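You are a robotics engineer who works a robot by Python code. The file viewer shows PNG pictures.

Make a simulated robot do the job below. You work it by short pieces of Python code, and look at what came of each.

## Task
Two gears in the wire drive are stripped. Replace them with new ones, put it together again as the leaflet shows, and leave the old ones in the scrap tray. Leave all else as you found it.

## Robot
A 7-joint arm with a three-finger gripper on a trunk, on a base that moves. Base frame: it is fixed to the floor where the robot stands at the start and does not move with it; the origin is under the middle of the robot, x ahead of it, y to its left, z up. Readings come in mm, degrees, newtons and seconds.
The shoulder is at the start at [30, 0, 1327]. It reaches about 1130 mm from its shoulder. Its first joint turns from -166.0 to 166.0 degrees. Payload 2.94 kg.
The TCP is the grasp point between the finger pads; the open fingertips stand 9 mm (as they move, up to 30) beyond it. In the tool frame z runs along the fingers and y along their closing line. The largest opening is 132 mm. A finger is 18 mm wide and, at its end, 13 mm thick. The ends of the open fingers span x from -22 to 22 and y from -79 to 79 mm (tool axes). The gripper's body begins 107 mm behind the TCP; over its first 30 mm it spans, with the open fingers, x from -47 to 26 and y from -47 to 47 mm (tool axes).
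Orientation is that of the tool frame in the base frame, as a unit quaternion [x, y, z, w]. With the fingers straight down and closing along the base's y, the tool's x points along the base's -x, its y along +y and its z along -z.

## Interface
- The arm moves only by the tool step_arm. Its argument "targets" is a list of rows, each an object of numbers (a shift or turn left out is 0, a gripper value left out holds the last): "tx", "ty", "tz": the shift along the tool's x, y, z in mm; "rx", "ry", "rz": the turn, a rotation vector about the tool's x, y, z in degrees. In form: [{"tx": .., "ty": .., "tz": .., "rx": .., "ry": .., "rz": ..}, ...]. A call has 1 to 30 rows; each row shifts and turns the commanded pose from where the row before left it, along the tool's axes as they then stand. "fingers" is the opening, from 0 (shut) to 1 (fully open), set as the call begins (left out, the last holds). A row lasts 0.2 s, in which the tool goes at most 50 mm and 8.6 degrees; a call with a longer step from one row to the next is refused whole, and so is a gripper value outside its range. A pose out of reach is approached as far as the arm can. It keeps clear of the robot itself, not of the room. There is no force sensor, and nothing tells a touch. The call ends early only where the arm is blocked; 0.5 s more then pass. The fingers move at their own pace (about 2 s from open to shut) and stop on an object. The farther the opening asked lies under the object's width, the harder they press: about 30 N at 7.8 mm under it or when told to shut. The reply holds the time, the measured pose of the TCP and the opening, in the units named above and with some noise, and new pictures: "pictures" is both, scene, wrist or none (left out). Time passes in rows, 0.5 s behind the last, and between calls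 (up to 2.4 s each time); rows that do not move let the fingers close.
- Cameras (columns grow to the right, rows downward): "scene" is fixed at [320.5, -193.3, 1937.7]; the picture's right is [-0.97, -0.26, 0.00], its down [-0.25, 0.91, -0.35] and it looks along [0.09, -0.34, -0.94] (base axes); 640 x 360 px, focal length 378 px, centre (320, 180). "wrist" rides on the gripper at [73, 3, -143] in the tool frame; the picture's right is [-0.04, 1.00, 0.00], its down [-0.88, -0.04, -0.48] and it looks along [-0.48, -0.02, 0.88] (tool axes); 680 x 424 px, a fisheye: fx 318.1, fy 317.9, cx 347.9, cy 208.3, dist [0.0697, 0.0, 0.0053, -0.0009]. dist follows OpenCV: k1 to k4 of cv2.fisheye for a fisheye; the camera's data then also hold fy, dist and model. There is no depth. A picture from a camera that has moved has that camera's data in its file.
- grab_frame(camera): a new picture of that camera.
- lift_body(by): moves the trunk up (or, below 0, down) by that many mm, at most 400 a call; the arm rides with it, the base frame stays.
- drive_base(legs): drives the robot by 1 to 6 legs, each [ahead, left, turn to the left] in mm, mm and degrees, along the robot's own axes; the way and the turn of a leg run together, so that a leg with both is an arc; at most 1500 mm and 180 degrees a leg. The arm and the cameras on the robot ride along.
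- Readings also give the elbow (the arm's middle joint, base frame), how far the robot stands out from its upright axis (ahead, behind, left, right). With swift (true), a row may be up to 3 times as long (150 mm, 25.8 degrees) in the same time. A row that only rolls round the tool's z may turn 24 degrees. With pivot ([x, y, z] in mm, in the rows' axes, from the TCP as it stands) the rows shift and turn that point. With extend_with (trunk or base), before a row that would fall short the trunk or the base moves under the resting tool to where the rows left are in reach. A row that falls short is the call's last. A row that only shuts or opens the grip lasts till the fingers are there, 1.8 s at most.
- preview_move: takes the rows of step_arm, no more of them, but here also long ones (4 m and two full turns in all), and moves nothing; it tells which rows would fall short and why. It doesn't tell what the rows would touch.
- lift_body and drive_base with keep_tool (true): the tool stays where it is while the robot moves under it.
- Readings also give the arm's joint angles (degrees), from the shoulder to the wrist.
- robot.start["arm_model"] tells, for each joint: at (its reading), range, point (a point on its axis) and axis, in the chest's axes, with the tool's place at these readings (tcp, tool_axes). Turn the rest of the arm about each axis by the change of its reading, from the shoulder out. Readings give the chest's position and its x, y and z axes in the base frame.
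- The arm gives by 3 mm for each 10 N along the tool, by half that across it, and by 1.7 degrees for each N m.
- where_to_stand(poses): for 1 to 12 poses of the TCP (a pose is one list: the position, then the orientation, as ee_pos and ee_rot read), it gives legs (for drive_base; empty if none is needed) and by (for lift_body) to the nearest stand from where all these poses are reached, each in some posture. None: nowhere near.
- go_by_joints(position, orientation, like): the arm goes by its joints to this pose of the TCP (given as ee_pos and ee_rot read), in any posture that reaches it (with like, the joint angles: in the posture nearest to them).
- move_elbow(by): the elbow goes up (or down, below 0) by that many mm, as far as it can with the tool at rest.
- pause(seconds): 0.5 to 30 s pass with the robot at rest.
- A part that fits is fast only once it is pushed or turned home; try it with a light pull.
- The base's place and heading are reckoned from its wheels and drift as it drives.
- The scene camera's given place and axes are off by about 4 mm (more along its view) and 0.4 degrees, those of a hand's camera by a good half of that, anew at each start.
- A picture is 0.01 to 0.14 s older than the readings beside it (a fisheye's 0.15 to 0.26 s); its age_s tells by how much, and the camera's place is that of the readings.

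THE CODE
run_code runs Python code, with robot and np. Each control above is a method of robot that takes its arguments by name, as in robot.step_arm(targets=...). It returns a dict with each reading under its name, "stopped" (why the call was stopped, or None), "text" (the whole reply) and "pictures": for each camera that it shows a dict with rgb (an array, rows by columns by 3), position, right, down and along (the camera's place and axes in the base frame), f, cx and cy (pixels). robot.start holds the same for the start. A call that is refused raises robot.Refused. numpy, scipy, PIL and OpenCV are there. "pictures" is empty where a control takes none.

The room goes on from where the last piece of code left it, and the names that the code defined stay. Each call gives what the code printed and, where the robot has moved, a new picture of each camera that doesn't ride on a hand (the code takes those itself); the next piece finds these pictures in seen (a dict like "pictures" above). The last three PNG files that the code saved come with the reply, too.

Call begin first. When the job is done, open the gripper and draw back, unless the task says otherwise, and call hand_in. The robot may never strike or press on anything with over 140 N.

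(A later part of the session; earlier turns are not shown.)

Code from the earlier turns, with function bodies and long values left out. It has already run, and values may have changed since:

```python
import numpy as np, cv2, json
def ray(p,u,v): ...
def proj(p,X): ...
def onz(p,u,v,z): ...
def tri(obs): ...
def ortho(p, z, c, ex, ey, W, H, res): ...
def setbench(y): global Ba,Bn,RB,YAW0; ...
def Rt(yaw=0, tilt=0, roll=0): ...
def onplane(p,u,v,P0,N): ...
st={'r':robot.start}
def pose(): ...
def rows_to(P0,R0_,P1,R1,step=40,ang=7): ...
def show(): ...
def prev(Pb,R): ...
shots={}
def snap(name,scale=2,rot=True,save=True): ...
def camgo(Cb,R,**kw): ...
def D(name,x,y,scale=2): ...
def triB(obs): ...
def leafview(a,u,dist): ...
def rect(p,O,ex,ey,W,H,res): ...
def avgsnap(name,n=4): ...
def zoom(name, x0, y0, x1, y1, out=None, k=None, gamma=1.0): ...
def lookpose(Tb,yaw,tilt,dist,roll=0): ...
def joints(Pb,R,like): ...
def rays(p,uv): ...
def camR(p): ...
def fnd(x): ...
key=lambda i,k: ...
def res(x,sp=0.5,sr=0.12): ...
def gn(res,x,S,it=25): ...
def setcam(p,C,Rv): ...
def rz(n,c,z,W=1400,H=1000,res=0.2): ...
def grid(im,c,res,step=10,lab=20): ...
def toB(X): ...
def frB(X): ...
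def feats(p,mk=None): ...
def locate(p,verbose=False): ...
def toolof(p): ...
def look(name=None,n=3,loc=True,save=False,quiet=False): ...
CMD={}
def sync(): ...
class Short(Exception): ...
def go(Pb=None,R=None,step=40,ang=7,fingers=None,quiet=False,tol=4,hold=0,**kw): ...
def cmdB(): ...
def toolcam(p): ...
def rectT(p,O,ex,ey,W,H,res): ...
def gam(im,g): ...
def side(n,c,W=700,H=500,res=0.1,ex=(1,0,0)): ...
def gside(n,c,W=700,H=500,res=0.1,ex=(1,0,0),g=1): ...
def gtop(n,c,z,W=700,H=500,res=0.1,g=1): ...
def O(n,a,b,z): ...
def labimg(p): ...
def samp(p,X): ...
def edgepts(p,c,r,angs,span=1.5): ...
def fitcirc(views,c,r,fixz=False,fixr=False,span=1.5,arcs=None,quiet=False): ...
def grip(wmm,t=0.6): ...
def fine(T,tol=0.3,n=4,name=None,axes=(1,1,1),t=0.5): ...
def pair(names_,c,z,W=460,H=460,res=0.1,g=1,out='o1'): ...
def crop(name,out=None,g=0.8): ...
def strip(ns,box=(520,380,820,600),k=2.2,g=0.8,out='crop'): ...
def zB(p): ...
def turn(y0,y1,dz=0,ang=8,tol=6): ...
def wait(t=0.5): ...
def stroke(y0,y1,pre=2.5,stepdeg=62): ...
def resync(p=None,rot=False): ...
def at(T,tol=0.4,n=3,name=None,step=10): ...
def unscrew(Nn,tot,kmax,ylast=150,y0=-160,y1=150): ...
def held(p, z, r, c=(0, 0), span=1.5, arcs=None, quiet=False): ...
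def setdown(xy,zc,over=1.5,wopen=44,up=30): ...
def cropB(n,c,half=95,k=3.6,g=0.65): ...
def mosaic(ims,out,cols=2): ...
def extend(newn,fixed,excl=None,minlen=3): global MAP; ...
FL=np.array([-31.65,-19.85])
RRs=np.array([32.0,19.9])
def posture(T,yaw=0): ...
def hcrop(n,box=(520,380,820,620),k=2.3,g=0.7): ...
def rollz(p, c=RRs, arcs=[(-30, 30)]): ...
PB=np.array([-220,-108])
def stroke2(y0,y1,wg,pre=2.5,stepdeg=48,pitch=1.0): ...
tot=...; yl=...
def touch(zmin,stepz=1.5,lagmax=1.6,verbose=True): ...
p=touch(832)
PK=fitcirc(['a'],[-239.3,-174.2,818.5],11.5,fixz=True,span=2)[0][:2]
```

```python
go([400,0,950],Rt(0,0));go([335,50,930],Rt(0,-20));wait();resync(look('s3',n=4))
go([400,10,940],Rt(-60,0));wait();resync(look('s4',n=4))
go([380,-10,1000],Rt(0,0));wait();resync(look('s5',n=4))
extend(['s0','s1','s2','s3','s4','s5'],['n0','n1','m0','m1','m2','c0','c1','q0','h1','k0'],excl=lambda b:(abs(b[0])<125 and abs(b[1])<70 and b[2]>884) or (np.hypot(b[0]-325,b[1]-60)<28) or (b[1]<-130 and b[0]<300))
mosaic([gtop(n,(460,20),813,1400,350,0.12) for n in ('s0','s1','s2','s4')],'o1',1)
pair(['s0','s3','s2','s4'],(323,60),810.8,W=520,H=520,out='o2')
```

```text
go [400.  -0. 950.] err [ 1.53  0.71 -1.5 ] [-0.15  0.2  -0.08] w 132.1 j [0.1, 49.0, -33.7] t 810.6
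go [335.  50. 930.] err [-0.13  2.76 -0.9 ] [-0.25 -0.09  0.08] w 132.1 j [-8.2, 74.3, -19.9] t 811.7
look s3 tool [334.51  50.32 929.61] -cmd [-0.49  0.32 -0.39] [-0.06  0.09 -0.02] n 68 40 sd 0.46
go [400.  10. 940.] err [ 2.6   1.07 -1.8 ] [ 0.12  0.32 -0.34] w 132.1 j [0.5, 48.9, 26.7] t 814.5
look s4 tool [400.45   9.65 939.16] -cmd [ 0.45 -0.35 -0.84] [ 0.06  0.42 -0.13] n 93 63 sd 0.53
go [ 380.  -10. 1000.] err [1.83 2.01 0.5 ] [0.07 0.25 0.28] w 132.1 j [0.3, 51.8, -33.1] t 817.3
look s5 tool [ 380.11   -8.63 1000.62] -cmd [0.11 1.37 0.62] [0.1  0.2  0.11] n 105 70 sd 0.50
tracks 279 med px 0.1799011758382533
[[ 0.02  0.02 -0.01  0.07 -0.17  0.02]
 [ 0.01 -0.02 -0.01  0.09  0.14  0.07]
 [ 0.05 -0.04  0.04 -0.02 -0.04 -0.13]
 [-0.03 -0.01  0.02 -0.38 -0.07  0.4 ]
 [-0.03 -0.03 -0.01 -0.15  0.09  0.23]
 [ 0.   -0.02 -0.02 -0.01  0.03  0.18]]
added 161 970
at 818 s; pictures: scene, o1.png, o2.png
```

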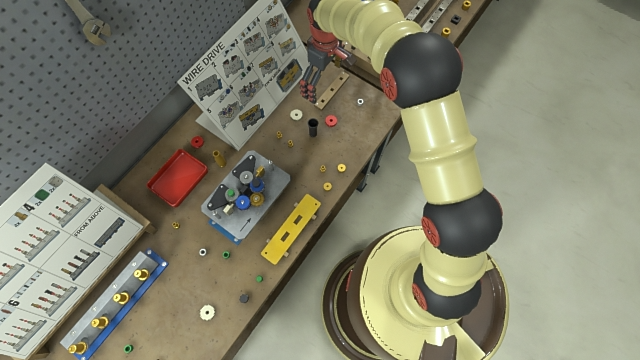

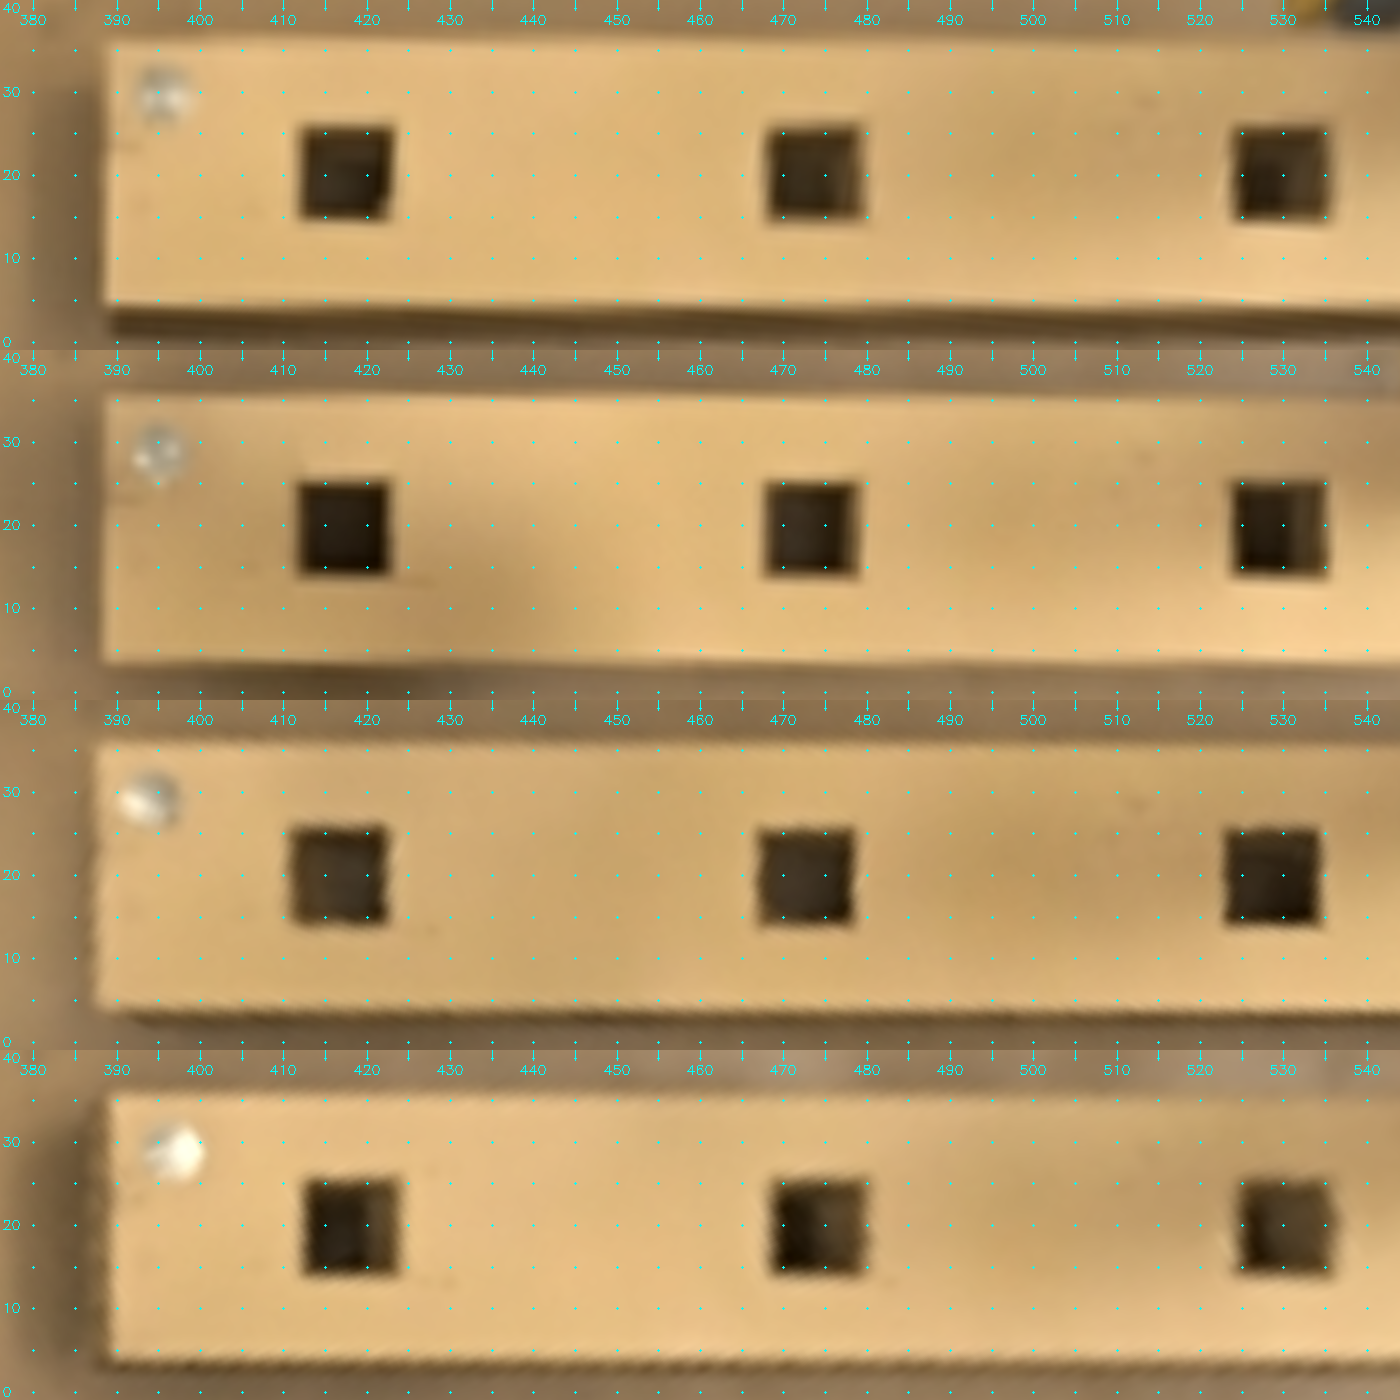

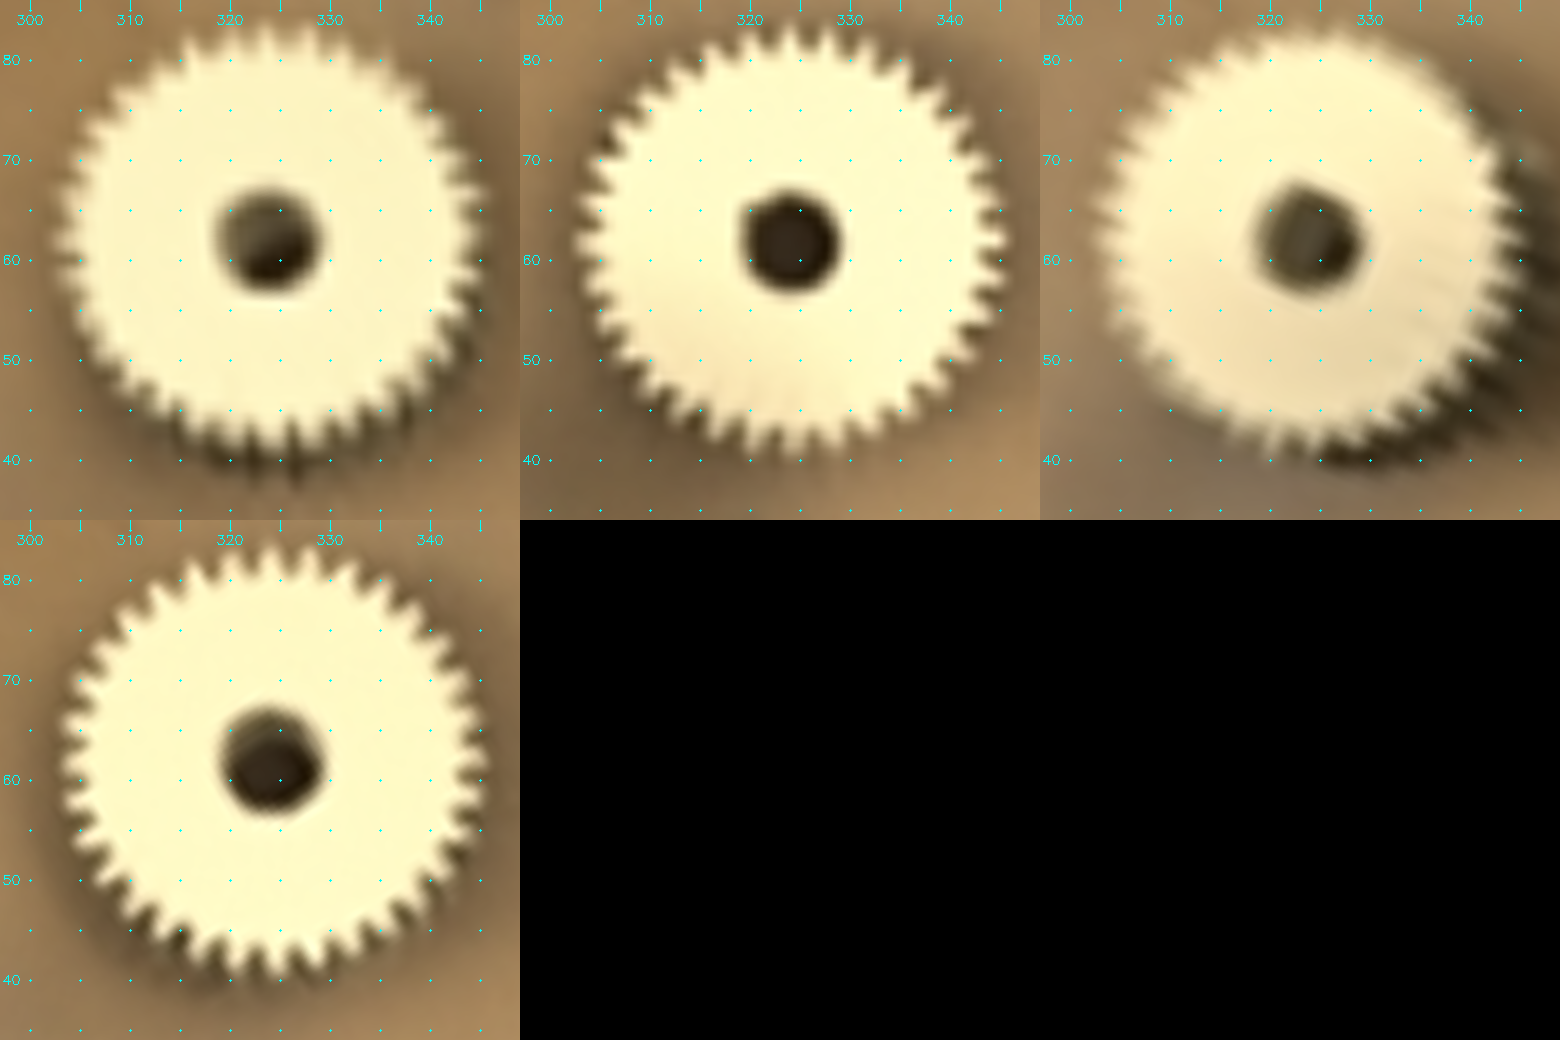

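```python
go([100,-20,1010],Rt(-30));grip(19);go([1.5,0,985],Rt(-90));wait();resync()
at([1.7,0,960],n=2);at([1.7,0,947],n=2,name='b');p=at([1.7,0,937.6],name='a',tol=0.35,n=4,step=4)
strip(['b','a'],box=(480,330,860,710),k=1.8,g=0.6)
```

```text
go [ 100.  -20. 1010.] err [0.9  0.11 0.7 ] [-0.22  0.13  0.08] w 132.1 j [0.4, 45.5, 22.5] t 820.2
grip 19 -> 18.4
go [  1.5  -0.  985. ] err [2.65 1.93 1.2 ] [-0.16 -0.03  0.28] w 18.4 j [0.1, 43.8, 93.1] t 825.6
look None tool [  2.85   0.8  987.2 ] -cmd [1.35 0.8  2.2 ] [-0.18  0.07  0.27] n 101 90 sd 0.35
  fine err [ 0.04 -0.25  0.63] n 80 sd 0.32
  fine err [ 0.53 -0.08  0.38] n 72 sd 0.34
  fine err [-0.54 -0.17 -0.42] n 66 sd 0.33
  fine err [-0.26  0.06  0.08] n 72 sd 0.33
  fine err [ 0.13  0.58 -0.19] n 81 sd 0.30
  fine err [ 0.16 -0.49  0.38] n 81 sd 0.29
  fine err [ 0.45 -0.18  0.05] n 81 sd 0.30
  fine err [-0.68  0.24 -0.37] n 87 sd 0.30
at 836 s; pictures: scene, crop.png
```

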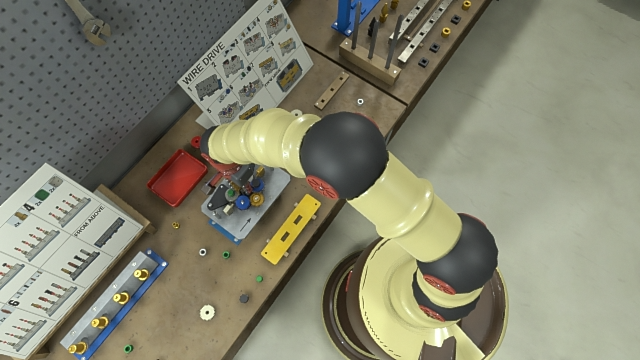

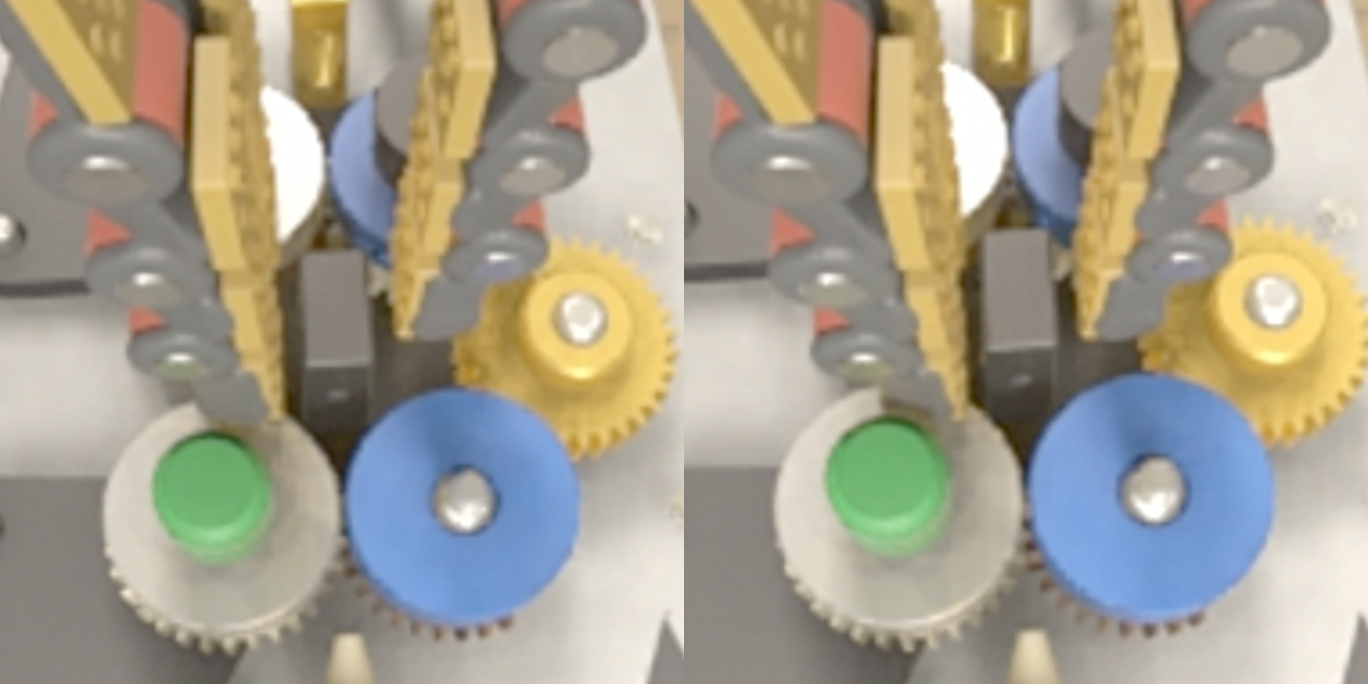

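```python
go(cmdB()+[-0.3,0.1,-1.0],step=1,quiet=True);wait();look()
grip(0);p=look('u0');GU0=toB(p['tool'][0]);GUR=p['tool'][1].copy();c0=cmdB()
for i,dz in enumerate((2,4,7)):
    go(c0+[0,0,dz],step=1,quiet=True,tol=9);wait();p=look('u%d'%(i+1));m=toB(p['tool'][0])-GU0;print('moved',m,'lag %.1f'%(dz-m[2]),st['r']['width'])
    if dz-m[2]>3.5:break
strip(['u0','u%d'%(i+1)],box=(520,380,820,660),k=2.3,g=0.55)
```

```text
look None tool [  1.75  -0.46 937.12] -cmd [-0.33 -0.32  0.15] [-0.2   0.09 -0.28] n 99 84 sd 0.30
grip 0 -> 11.9
look u0 tool [  2.11  -0.47 936.58] -cmd [ 0.03 -0.33 -0.4 ] [-0.26  0.07 -0.26] n 100 84 sd 0.31
look u1 tool [  1.5   -0.64 938.61] -cmd [-0.58 -0.5  -0.36] [-0.22  0.04 -0.27] n 92 77 sd 0.32
moved [-0.61 -0.17  2.03] lag -0.0 11.9
look u2 tool [  1.39  -0.53 940.51] -cmd [-0.69 -0.39 -0.46] [-0.29 -0.03 -0.26] n 96 78 sd 0.33
moved [-0.72 -0.06  3.93] lag 0.1 11.9
look u3 tool [  1.96  -0.43 943.86] -cmd [-0.12 -0.29 -0.11] [-0.3   0.07 -0.27] n 94 76 sd 0.31
moved [-0.15  0.04  7.28] lag -0.3 11.9
at 843 s; pictures: scene, crop.png
```

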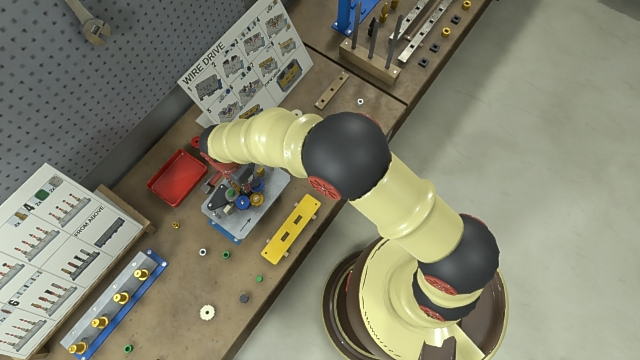

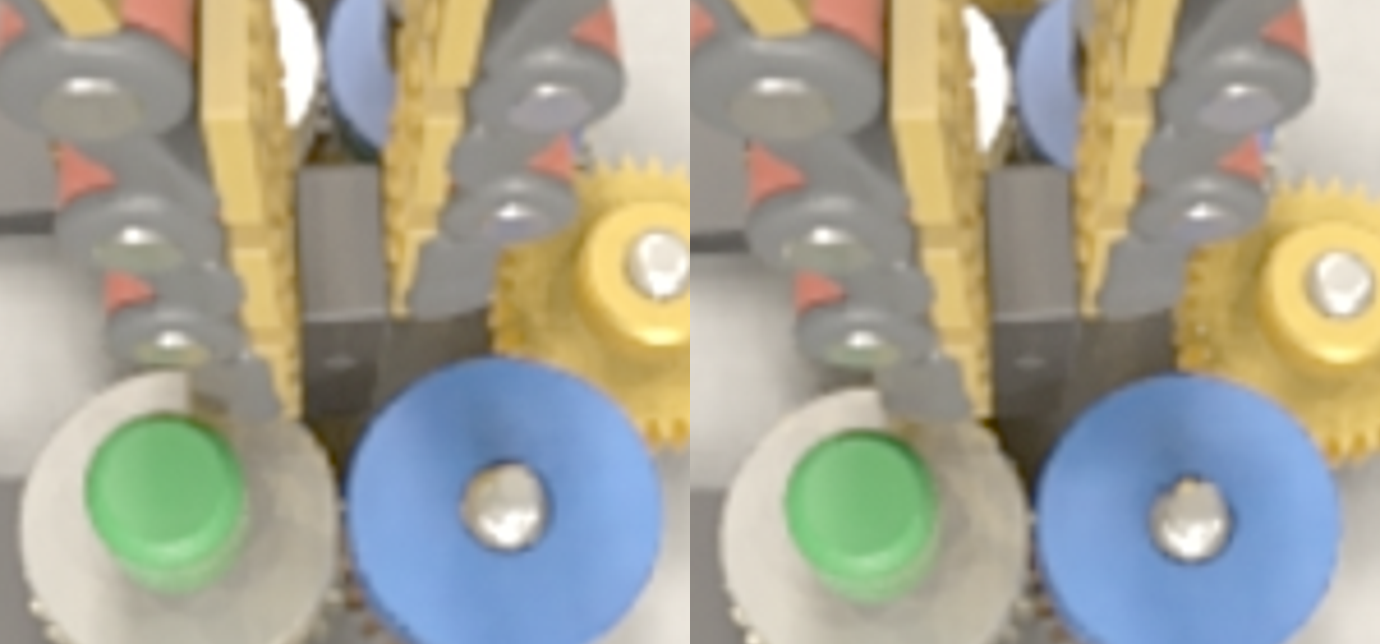

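```python
go(c0+[0,0,30],step=4,quiet=True);go(c0+[0,0,95],step=12,quiet=True);wait();look('a')
H1=np.array([417.4,19.6]);GOFF=np.array([1.7,-0.45])
go([*(H1+GOFF),1031],step=35);wait();resync();go([*(H1+GOFF),915],step=20)
p=at([*(H1+GOFF),897],name='b',tol=0.35,n=4)
strip(['a','b'],box=(520,380,820,700),k=2.3,g=0.55)
```

```text
look a tool [   2.49   -0.23 1030.53] -cmd [ 0.41 -0.09 -1.44] [-0.22  0.02 -0.2 ] n 107 94 sd 0.38
go [ 419.1    19.15 1031.  ] err [ 0.58 -0.38 -1.9 ] [-0.25  0.04 -0.2 ] w 11.9 j [-0.1, 58.5, 56.2] t 849.3
look None tool [ 419.02   17.25 1028.14] -cmd [-0.08 -1.9  -2.86] [-0.19  0.13 -0.19] n 92 66 sd 0.64
go [419.1   19.15 915.  ] err [0.65 0.83 0.  ] [ 0.    0.   -0.29] w 11.9 j [0.0, 48.5, 56.3] t 852.0
  fine err [ 2.25 -0.4  -0.97] n 48 sd 0.39
  fine err [0.17 0.04 0.39] n 41 sd 0.40
  fine err [-0.42  0.31  0.44] n 44 sd 0.41
  fine err [-0.08 -0.49 -0.44] n 42 sd 0.42
at 857 s; pictures: scene, crop.png
```

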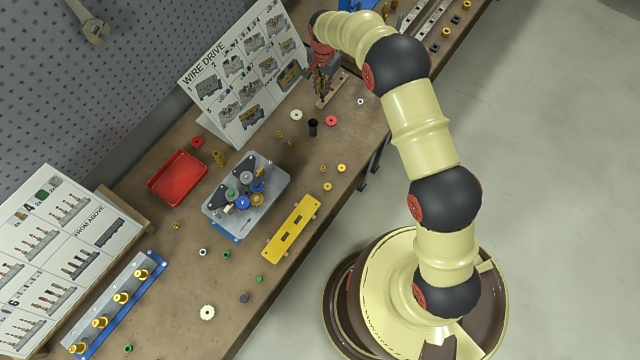

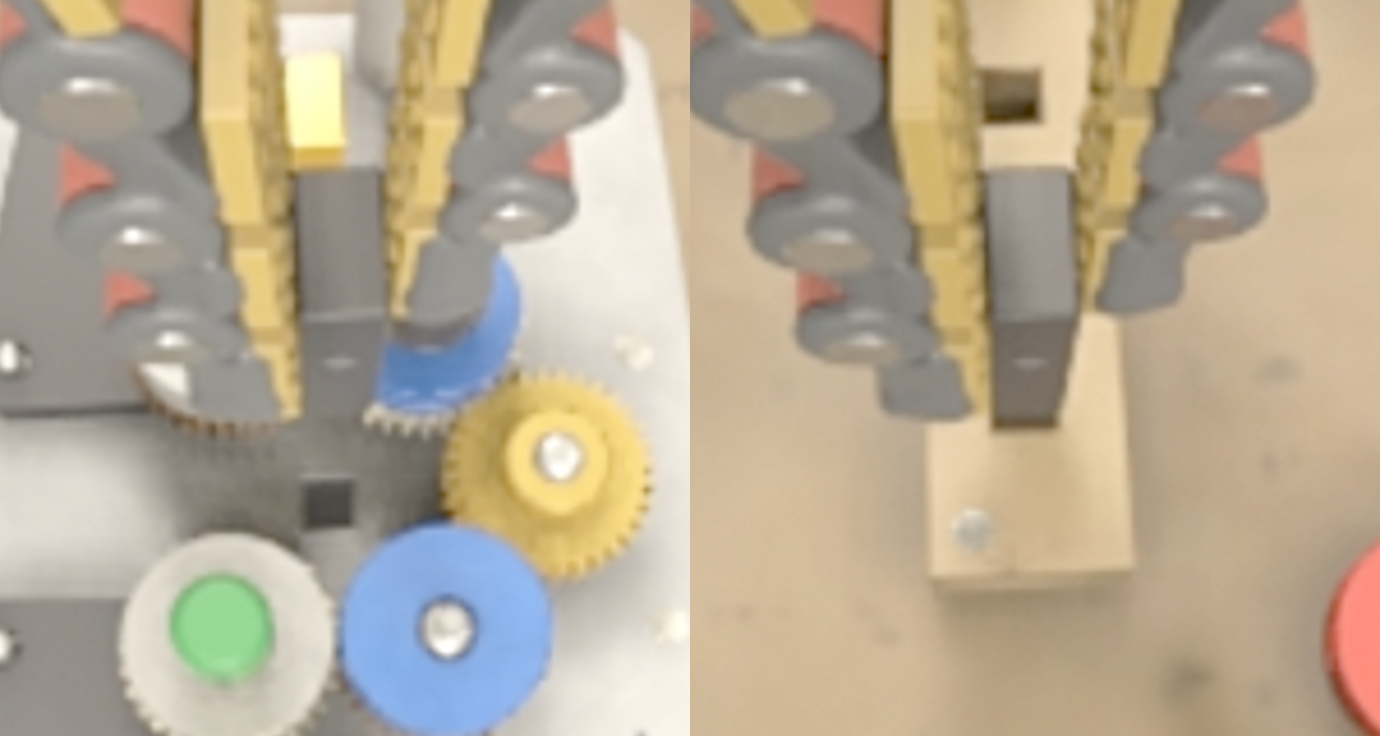

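```python
def descend(xy,z_from,z_to,stepz=2.0,lagmax=2.0,corr=True,name='down',tolxy=0.3):
    # stepwise descent with xy correction; stops on contact
    c=cmdB();c[2]=z_from;go(c,step=5,quiet=True,tol=9);wait();p=look(name,n=2,quiet=True);off=zB(p)-c[2];print('  start',toB(p['tool'][0]),'off %.2f'%off)
    while c[2]+off>z_to:
        e=np.array(xy)-toB(p['tool'][0])[:2]
        if corr and np.abs(e).max()>tolxy: c[:2]+=np.clip(0.6*e,-0.6,0.6)
        c[2]-=stepz;go(c,step=1.5,quiet=True,tol=12);wait();p=look(name,n=2,quiet=True);lag=zB(p)-c[2]-off
        print('  z %.2f lag %.2f'%(zB(p),lag),toB(p['tool'][0])[:2]-xy,p.get('nin'),'w',st['r']['width'])
        if lag>lagmax: break
    return p,lag
p,lag=descend(H1+GOFF,892,872)
strip(['b','down'],box=(520,380,820,700),k=2.3,g=0.55)
```

```text
start [419.31  18.84 891.75] off -0.25
  z 889.38 lag -0.36 [0.54 0.03] 47 w 11.9
  z 888.25 lag 0.50 [-0.5   0.03] 40 w 11.9
  z 885.94 lag 0.20 [-0.03  0.05] 44 w 11.9
  z 884.49 lag 0.74 [0.43 0.26] 37 w 11.9
  z 881.78 lag 0.03 [-0.38  0.18] 38 w 11.9
  z 879.33 lag -0.42 [0.14 0.08] 46 w 11.9
  z 877.98 lag 0.24 [0.18 0.48] 43 w 11.9
  z 875.63 lag -0.12 [ 0.03 -0.4 ] 46 w 11.9
  z 874.85 lag 1.11 [-0.22  0.1 ] 45 w 11.9
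  z 874.80 lag 3.05 [-0.23 -0.1 ] 45 w 11.9
at 870 s; pictures: scene, crop.png
```

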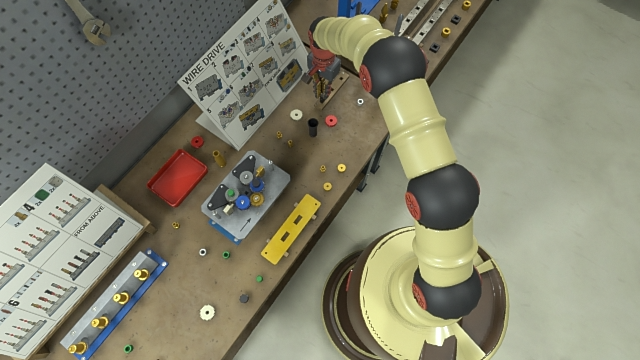

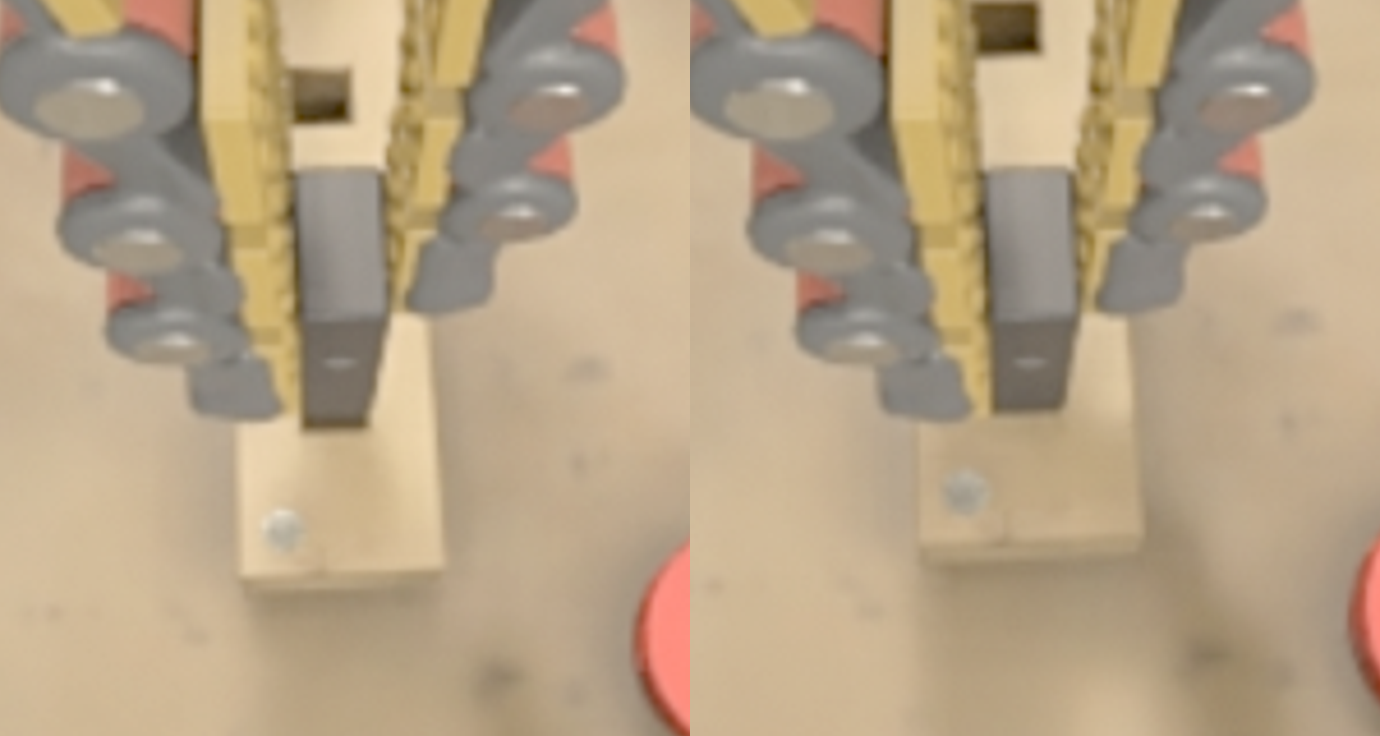

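```python
GS0=toB(p['tool'][0])
go(cmdB()+[0,0,2.5],step=1.5,quiet=True);grip(24);go(cmdB()+[0,0,25],step=8,quiet=True);wait();look('b')
go([*(H1+GOFF),1010],step=30);grip(46);go([150,-20,1010],Rt(-20));go([*FL,985],Rt(28));wait();resync(look('c',save=True))
at([*FL,950],n=2);at([*FL,938],n=2);p=at([*FL,927.6],name='a',tol=0.35,n=4,step=4)
strip(['b','a'],box=(460,300,880,720),k=1.65,g=0.6)
```

```text
grip 24 -> 24.1
look b tool [419.12  19.34 898.59] -cmd [ 0.24 -0.14 -0.91] [-0.52  0.15 -0.28] n 62 46 sd 0.44
go [ 419.1    19.15 1010.  ] err [ 2.98  0.33 -0.9 ] [-0.19  0.13 -0.29] w 24.1 j [0.0, 57.0, 56.2] t 874.9
grip 46 -> 45.9
go [ 150.  -20. 1010.] err [ 1.31  0.95 -0.6 ] [-0.12  0.11  0.04] w 45.9 j [0.2, 46.0, 7.4] t 878.7
go [-31.65 -19.85 985.  ] err [ 3.76  2.8  -1.1 ] [0.31 0.14 0.01] w 45.9 j [0.2, 42.2, -21.4] t 881.1
look c tool [-28.85 -19.03 985.53] -cmd [2.8  0.82 0.53] [0.25 0.1  0.08] n 283 263 sd 0.24
  fine err [ 0.91  0.18 -0.04] n 236 sd 0.22
  fine err [-0.69  0.13 -0.45] n 237 sd 0.23
  fine err [ 0.06 -0.43  0.19] n 213 sd 0.23
  fine err [ 0.7  -0.11  0.82] n 217 sd 0.22
  fine err [-0.55 -0.11 -1.31] n 206 sd 0.24
  fine err [-0.    0.26  0.18] n 198 sd 0.24
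at 889 s; pictures: scene, c.png, crop.png
```

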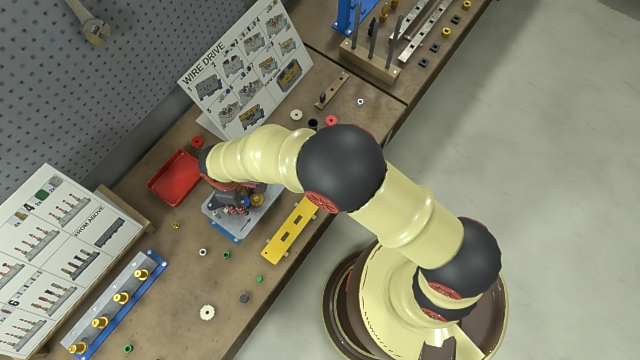

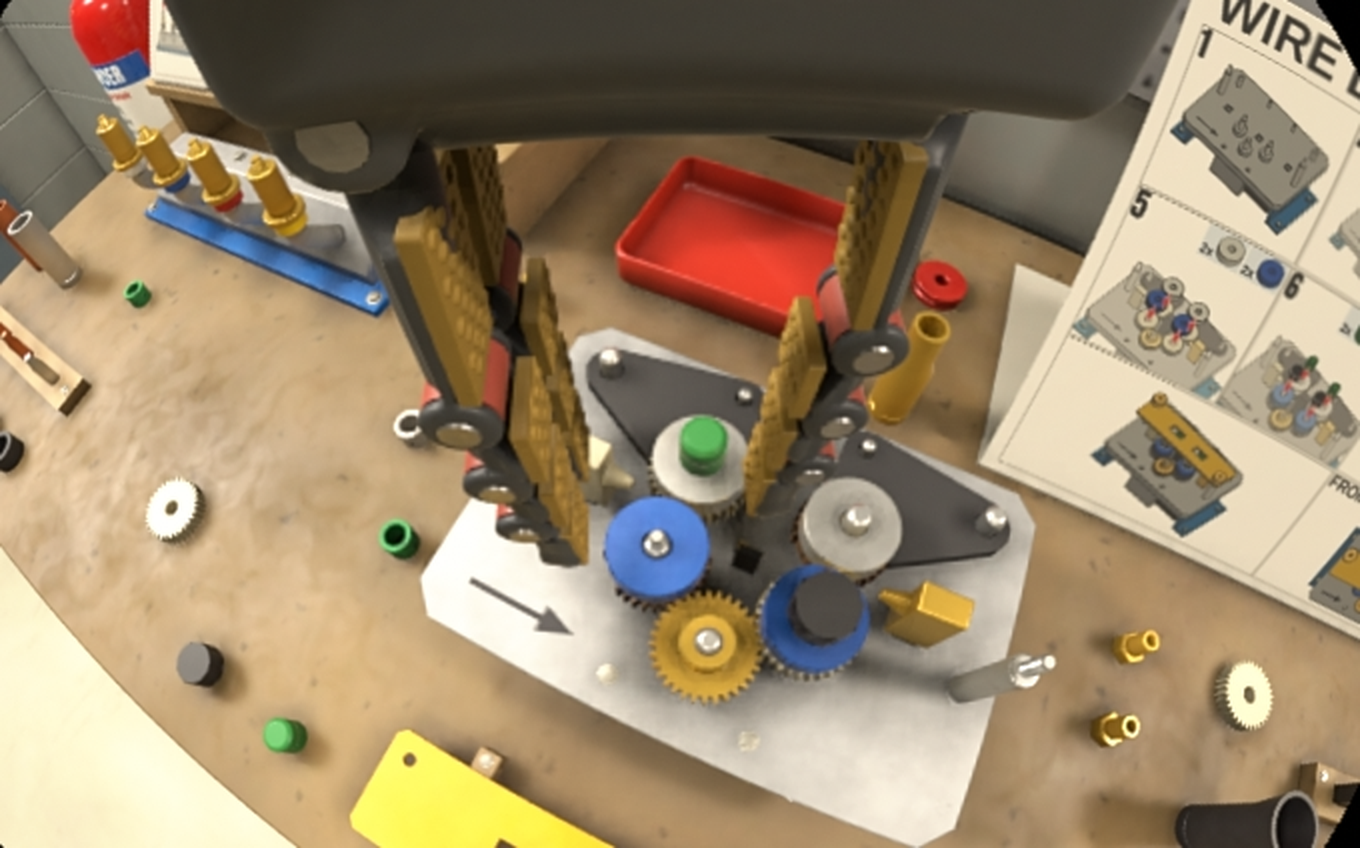

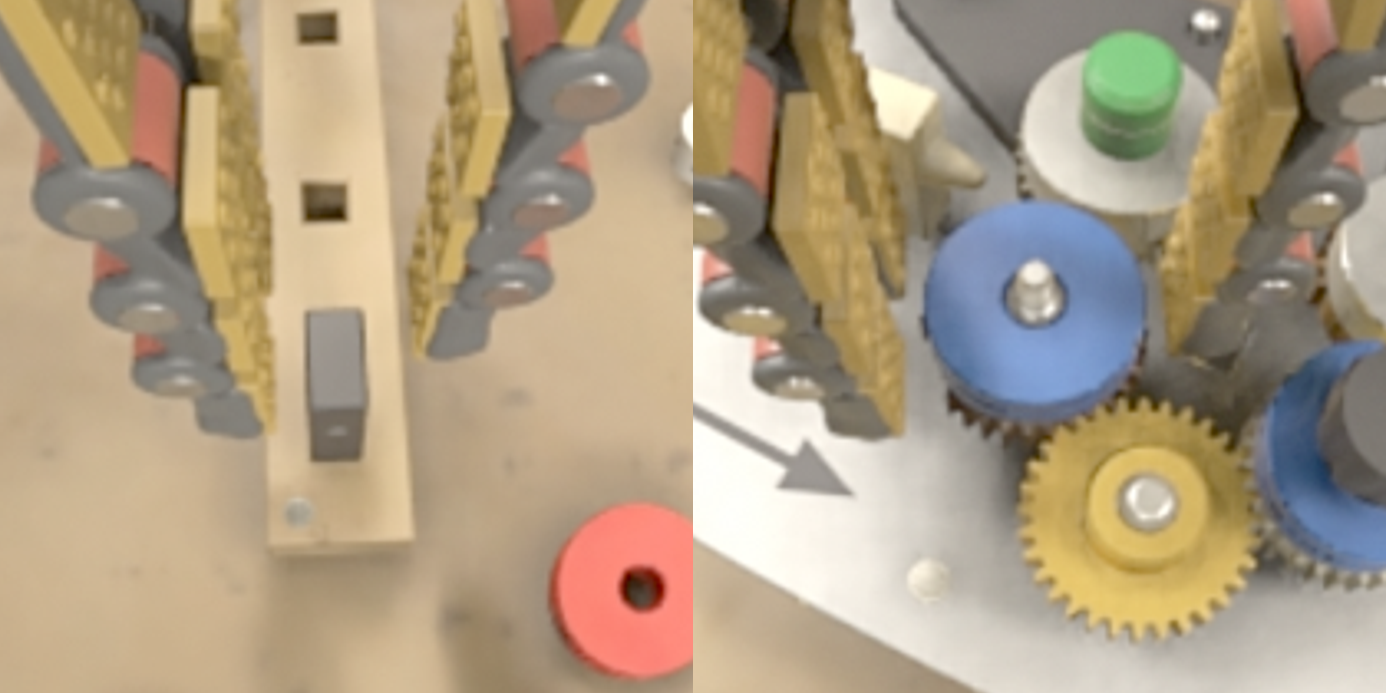

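```python
def pull(dzs,lagmax=3.0,name='u'):
    p=look(name+'0');b0=toB(p['tool'][0]);c0=cmdB()
    for i,dz in enumerate(dzs):
        go(c0+[0,0,dz],step=1.5,quiet=True,tol=9);wait();p=look(name+'1',n=2,quiet=True);m=toB(p['tool'][0])-b0;print('  moved',m,'lag %.1f'%(dz-m[2]),st['r']['width'])
        if dz-m[2]>lagmax: return False,b0
    return True,b0
grip(28)
ok,b0=pull((2.5,6,12,22));ZB0=b0[2]
held(shots['u0'],ZB0-906.3,19.45);held(shots['u1'],ZB0-906.3,19.45);held(shots['u1'],ZB0-906.3,5.2)
strip(['u0','u1'],box=(460,300,880,720),k=1.65,g=0.6)
```

```text
grip 28 -> 37.8
look u0 tool [-31.38 -19.83 926.75] -cmd [ 0.27  0.28 -0.67] [0.19 0.08 0.09] n 224 195 sd 0.23
  moved [ 0.13 -0.02  2.46] lag 0.0 37.8
  moved [-0.36 -0.2   5.82] lag 0.2 37.8
  moved [-0.51 -0.77 11.29] lag 0.7 37.8
  moved [-0.7  -0.99 21.77] lag 0.2 37.8
held x -0.24 y 0.38 r 19.35
held x -0.15 y 0.48 r 19.29
held x -0.07 y 0.47 r 5.76
at 897 s; pictures: scene, crop.png
```

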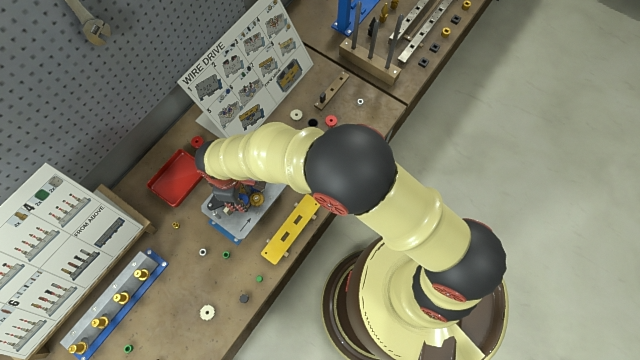

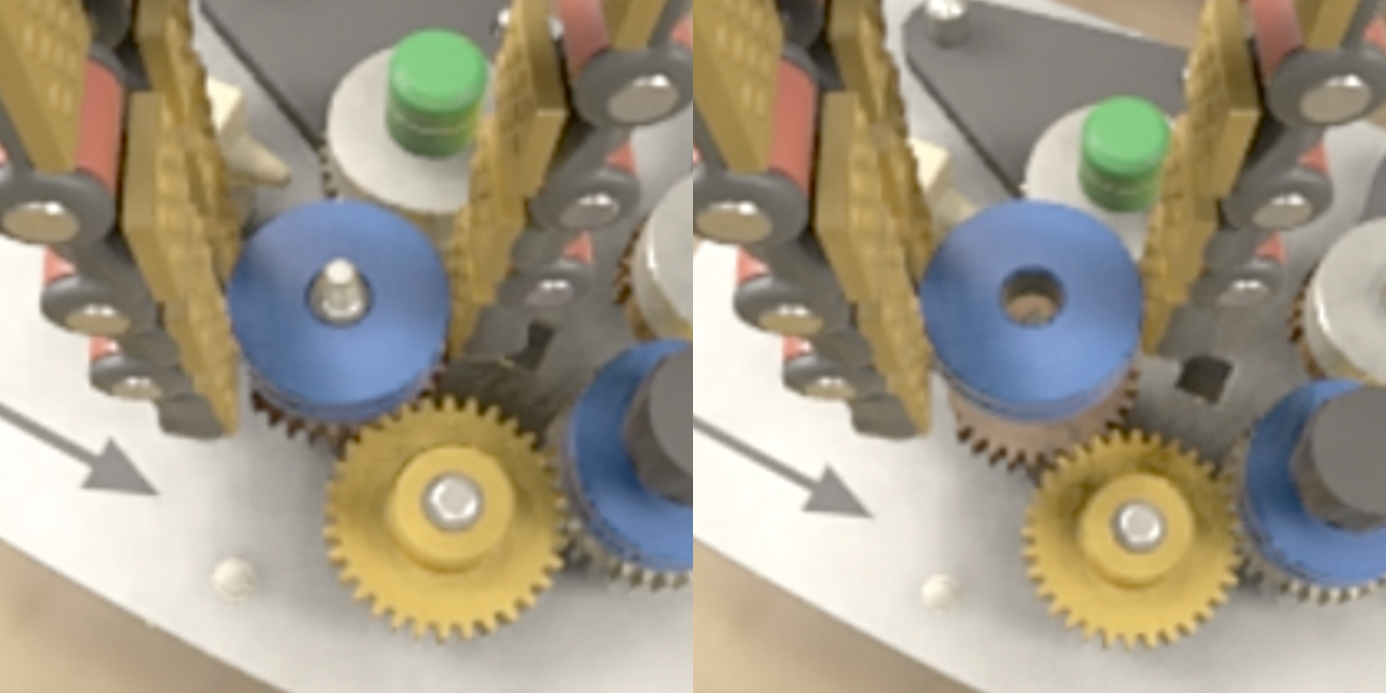

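```python
go(cmdB()+[0,0,50],step=12,quiet=True);go([*PB,1000],Rt(0));go([*PB,870],step=30);wait();resync(look('a'))
setdown(PB,831.2,over=1.2,wopen=52,up=30);wait();look('b')
PBc=fitcirc(['b'],[*PB,810.7],19.45,fixz=True,span=2)[0]
strip(['down','b'],box=(460,300,880,720),k=1.65,g=0.7,out='o1')
go([*PB,1000],step=30);grip(46);go([-100,-40,1000],Rt(-70));go([*RRs,985],Rt(-152));wait();resync(look('c',save=True))
fitcirc(['c'],[*RRs,906.3],19.45,fixz=True)
```

```text
go [-220. -108. 1000.] err [ 0.46  1.92 -0.3 ] [-0.04  0.23 -0.08] w 37.8 j [0.4, 42.6, 29.7] t 900.6
go [-220. -108.  870.] err [-0.51  1.66 -2.  ] [-0.02  0.11 -0.08] w 37.8 j [0.5, 28.8, 29.5] t 902.8
look a tool [-220.48 -107.95  869.12] -cmd [-0.48  0.05 -0.88] [-0.14  0.07  0.08] n 51 43 sd 0.35
z off -0.79 10
look down tool [-219.59 -107.62  832.91] -cmd [0.41 0.38 2.11] [-0.11 -0.03  0.06] n 12 8 sd 0.55
grip 52 -> 52.0
look rel tool [-219.84 -108.37  832.03] -cmd [ 0.16 -0.37  1.23] [-0.25 -0.1   0.1 ] n 15 9 sd 0.49
look b tool [-219.34 -108.05  862.06] -cmd [ 0.66 -0.05  1.26] [-0.07 -0.06  0.09] n 43 38 sd 0.38
circle [-220.16 -106.75  810.7 ] r 19.53 med 0.10 71
go [-220. -108. 1000.] err [ 0.01 -0.28  0.3 ] [ 0.    0.   -0.08] w 52.0 j [0.1, 42.7, 29.9] t 911.1
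grip 46 -> 45.8
go [-100.  -40. 1000.] err [-0.35  0.21 -0.3 ] [ 0.1   0.21 -0.07] w 45.8 j [0.4, 43.4, 84.4] t 915.5
go [ 32.   19.9 985. ] err [ 0.78 -0.18 -1.1 ] [-0.05  0.1   0.01] w 45.8 j [0.4, 44.9, 151.9] t 919.0
look c tool [ 32.75  20.2  984.98] -cmd [ 0.75  0.3  -0.02] [-0.25  0.2  -0.01] n 202 175 sd 0.32
circle [ 32.67  19.8  906.3 ] r 19.43 med 0.09 70
at 920 s; pictures: scene, o1.png, c.png
```

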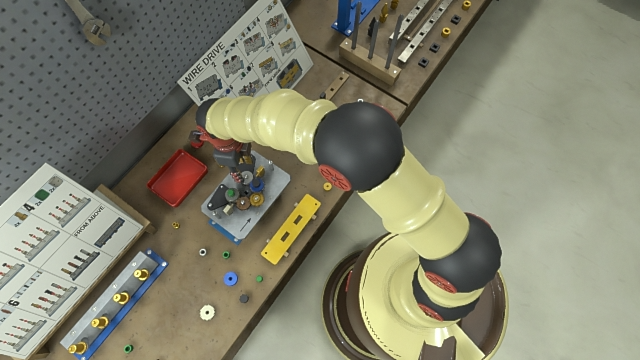

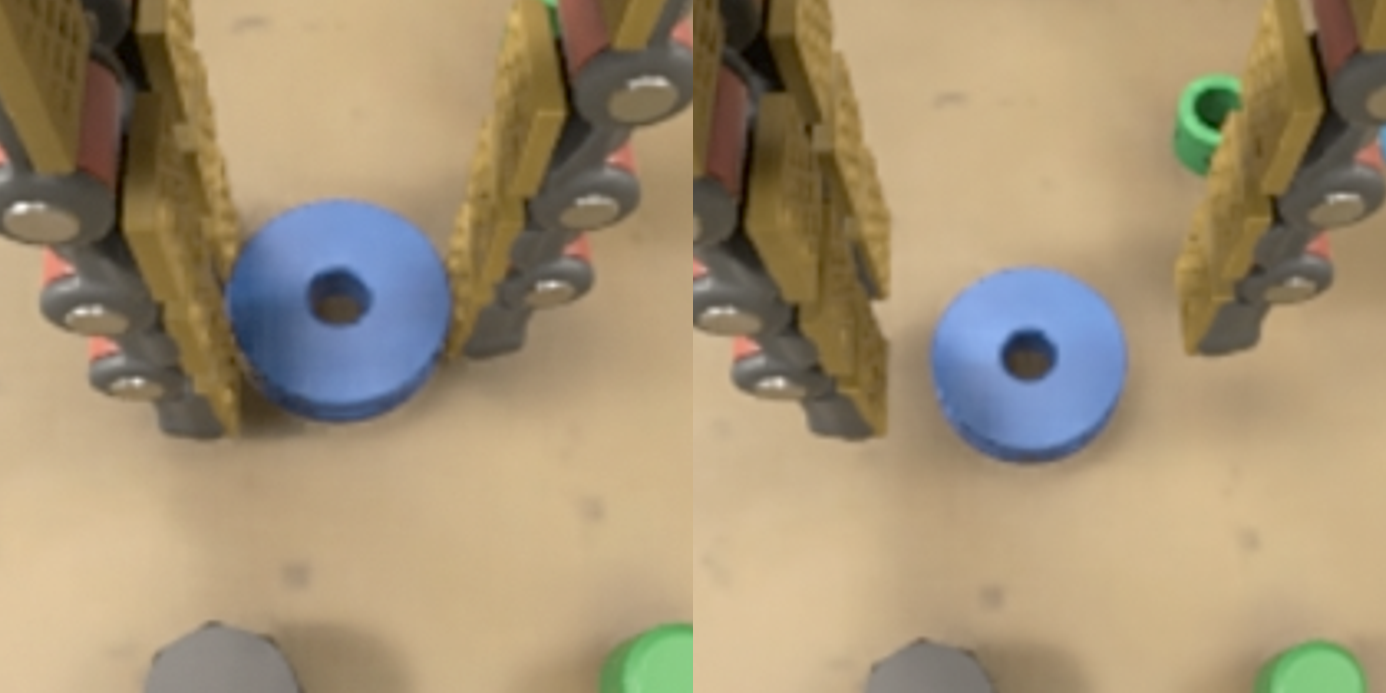

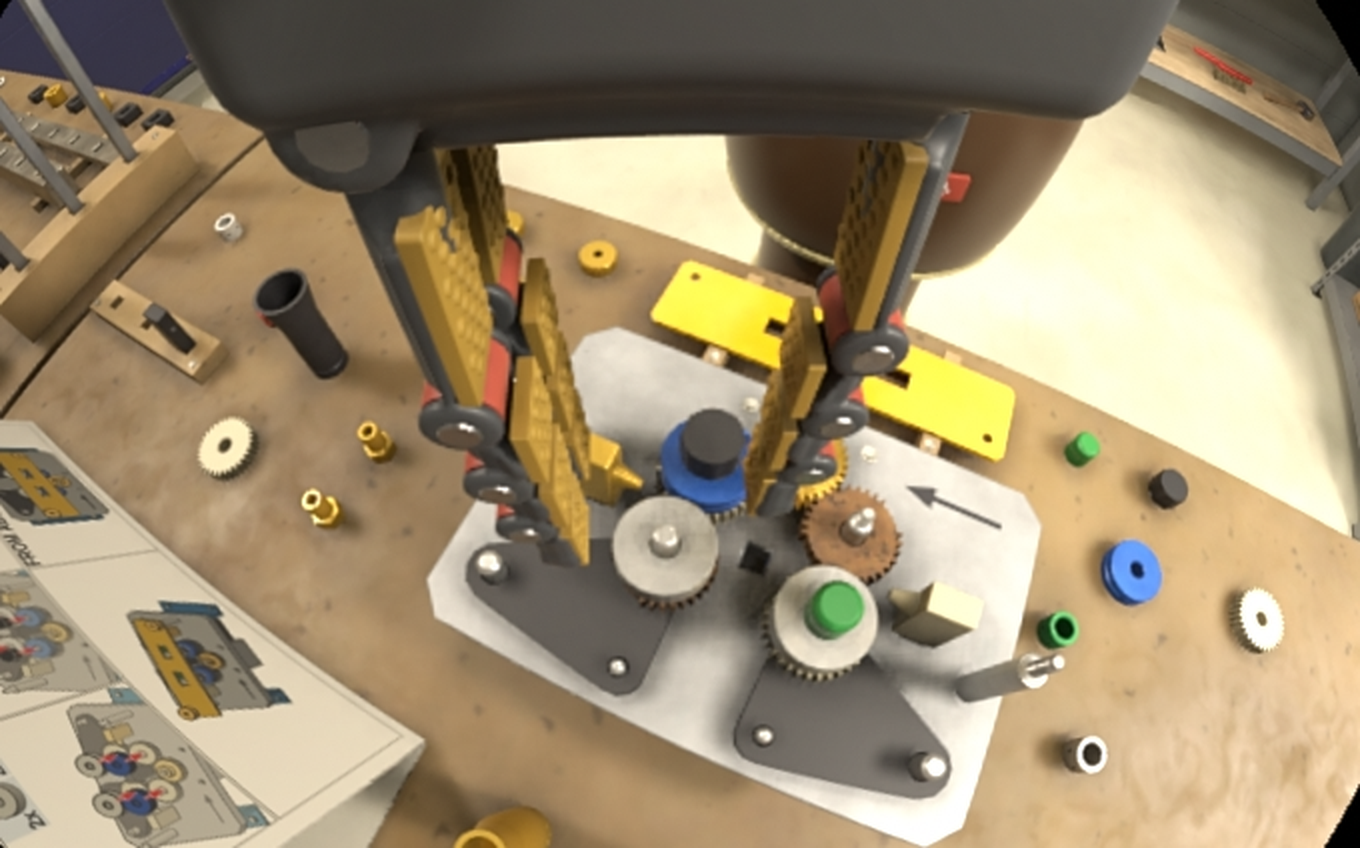

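```python
RRs=np.array([32.6,19.8])
at([*RRs,950],n=2);at([*RRs,938],n=2);p=at([*RRs,927.9],name='a',tol=0.35,n=4,step=4)
grip(28)
ok,b0=pull((2.5,6,12,22));ZS0=b0[2]
held(shots['u0'],ZS0-906.3,19.45);held(shots['u1'],ZS0-906.3,19.45);held(shots['u1'],ZS0-906.3,5.5)
strip(['a','u0','u1'],box=(460,300,880,720),k=1.65,g=0.6)
```

```text
fine err [ 0.19  0.35 -0.02] n 115 sd 0.33
  fine err [ 0.22  0.53 -0.32] n 104 sd 0.35
  fine err [ 0.19  0.47 -0.35] n 114 sd 0.35
  fine err [-0.44 -0.56 -0.27] n 90 sd 0.39
  fine err [0.31 0.1  0.4 ] n 89 sd 0.36
  fine err [0.37 0.14 0.42] n 93 sd 0.36
  fine err [-0.64 -0.37  0.25] n 88 sd 0.37
grip 28 -> 38.2
look u0 tool [ 32.84  19.63 928.02] -cmd [-0.4  -0.54  0.37] [-0.29  0.24 -0.  ] n 119 91 sd 0.38
  moved [-0.18  0.56  2.  ] lag 0.5 38.2
  moved [-0.26  0.13  5.45] lag 0.5 38.2
  moved [ 0.2   0.56 12.12] lag -0.1 38.2
  moved [-0.5   0.82 21.55] lag 0.5 38.2
held x 0.18 y 0.27 r 19.39
held x 0.19 y 0.25 r 19.43
held x 0.21 y 0.16 r 5.38
at 935 s; pictures: scene, crop.png
```

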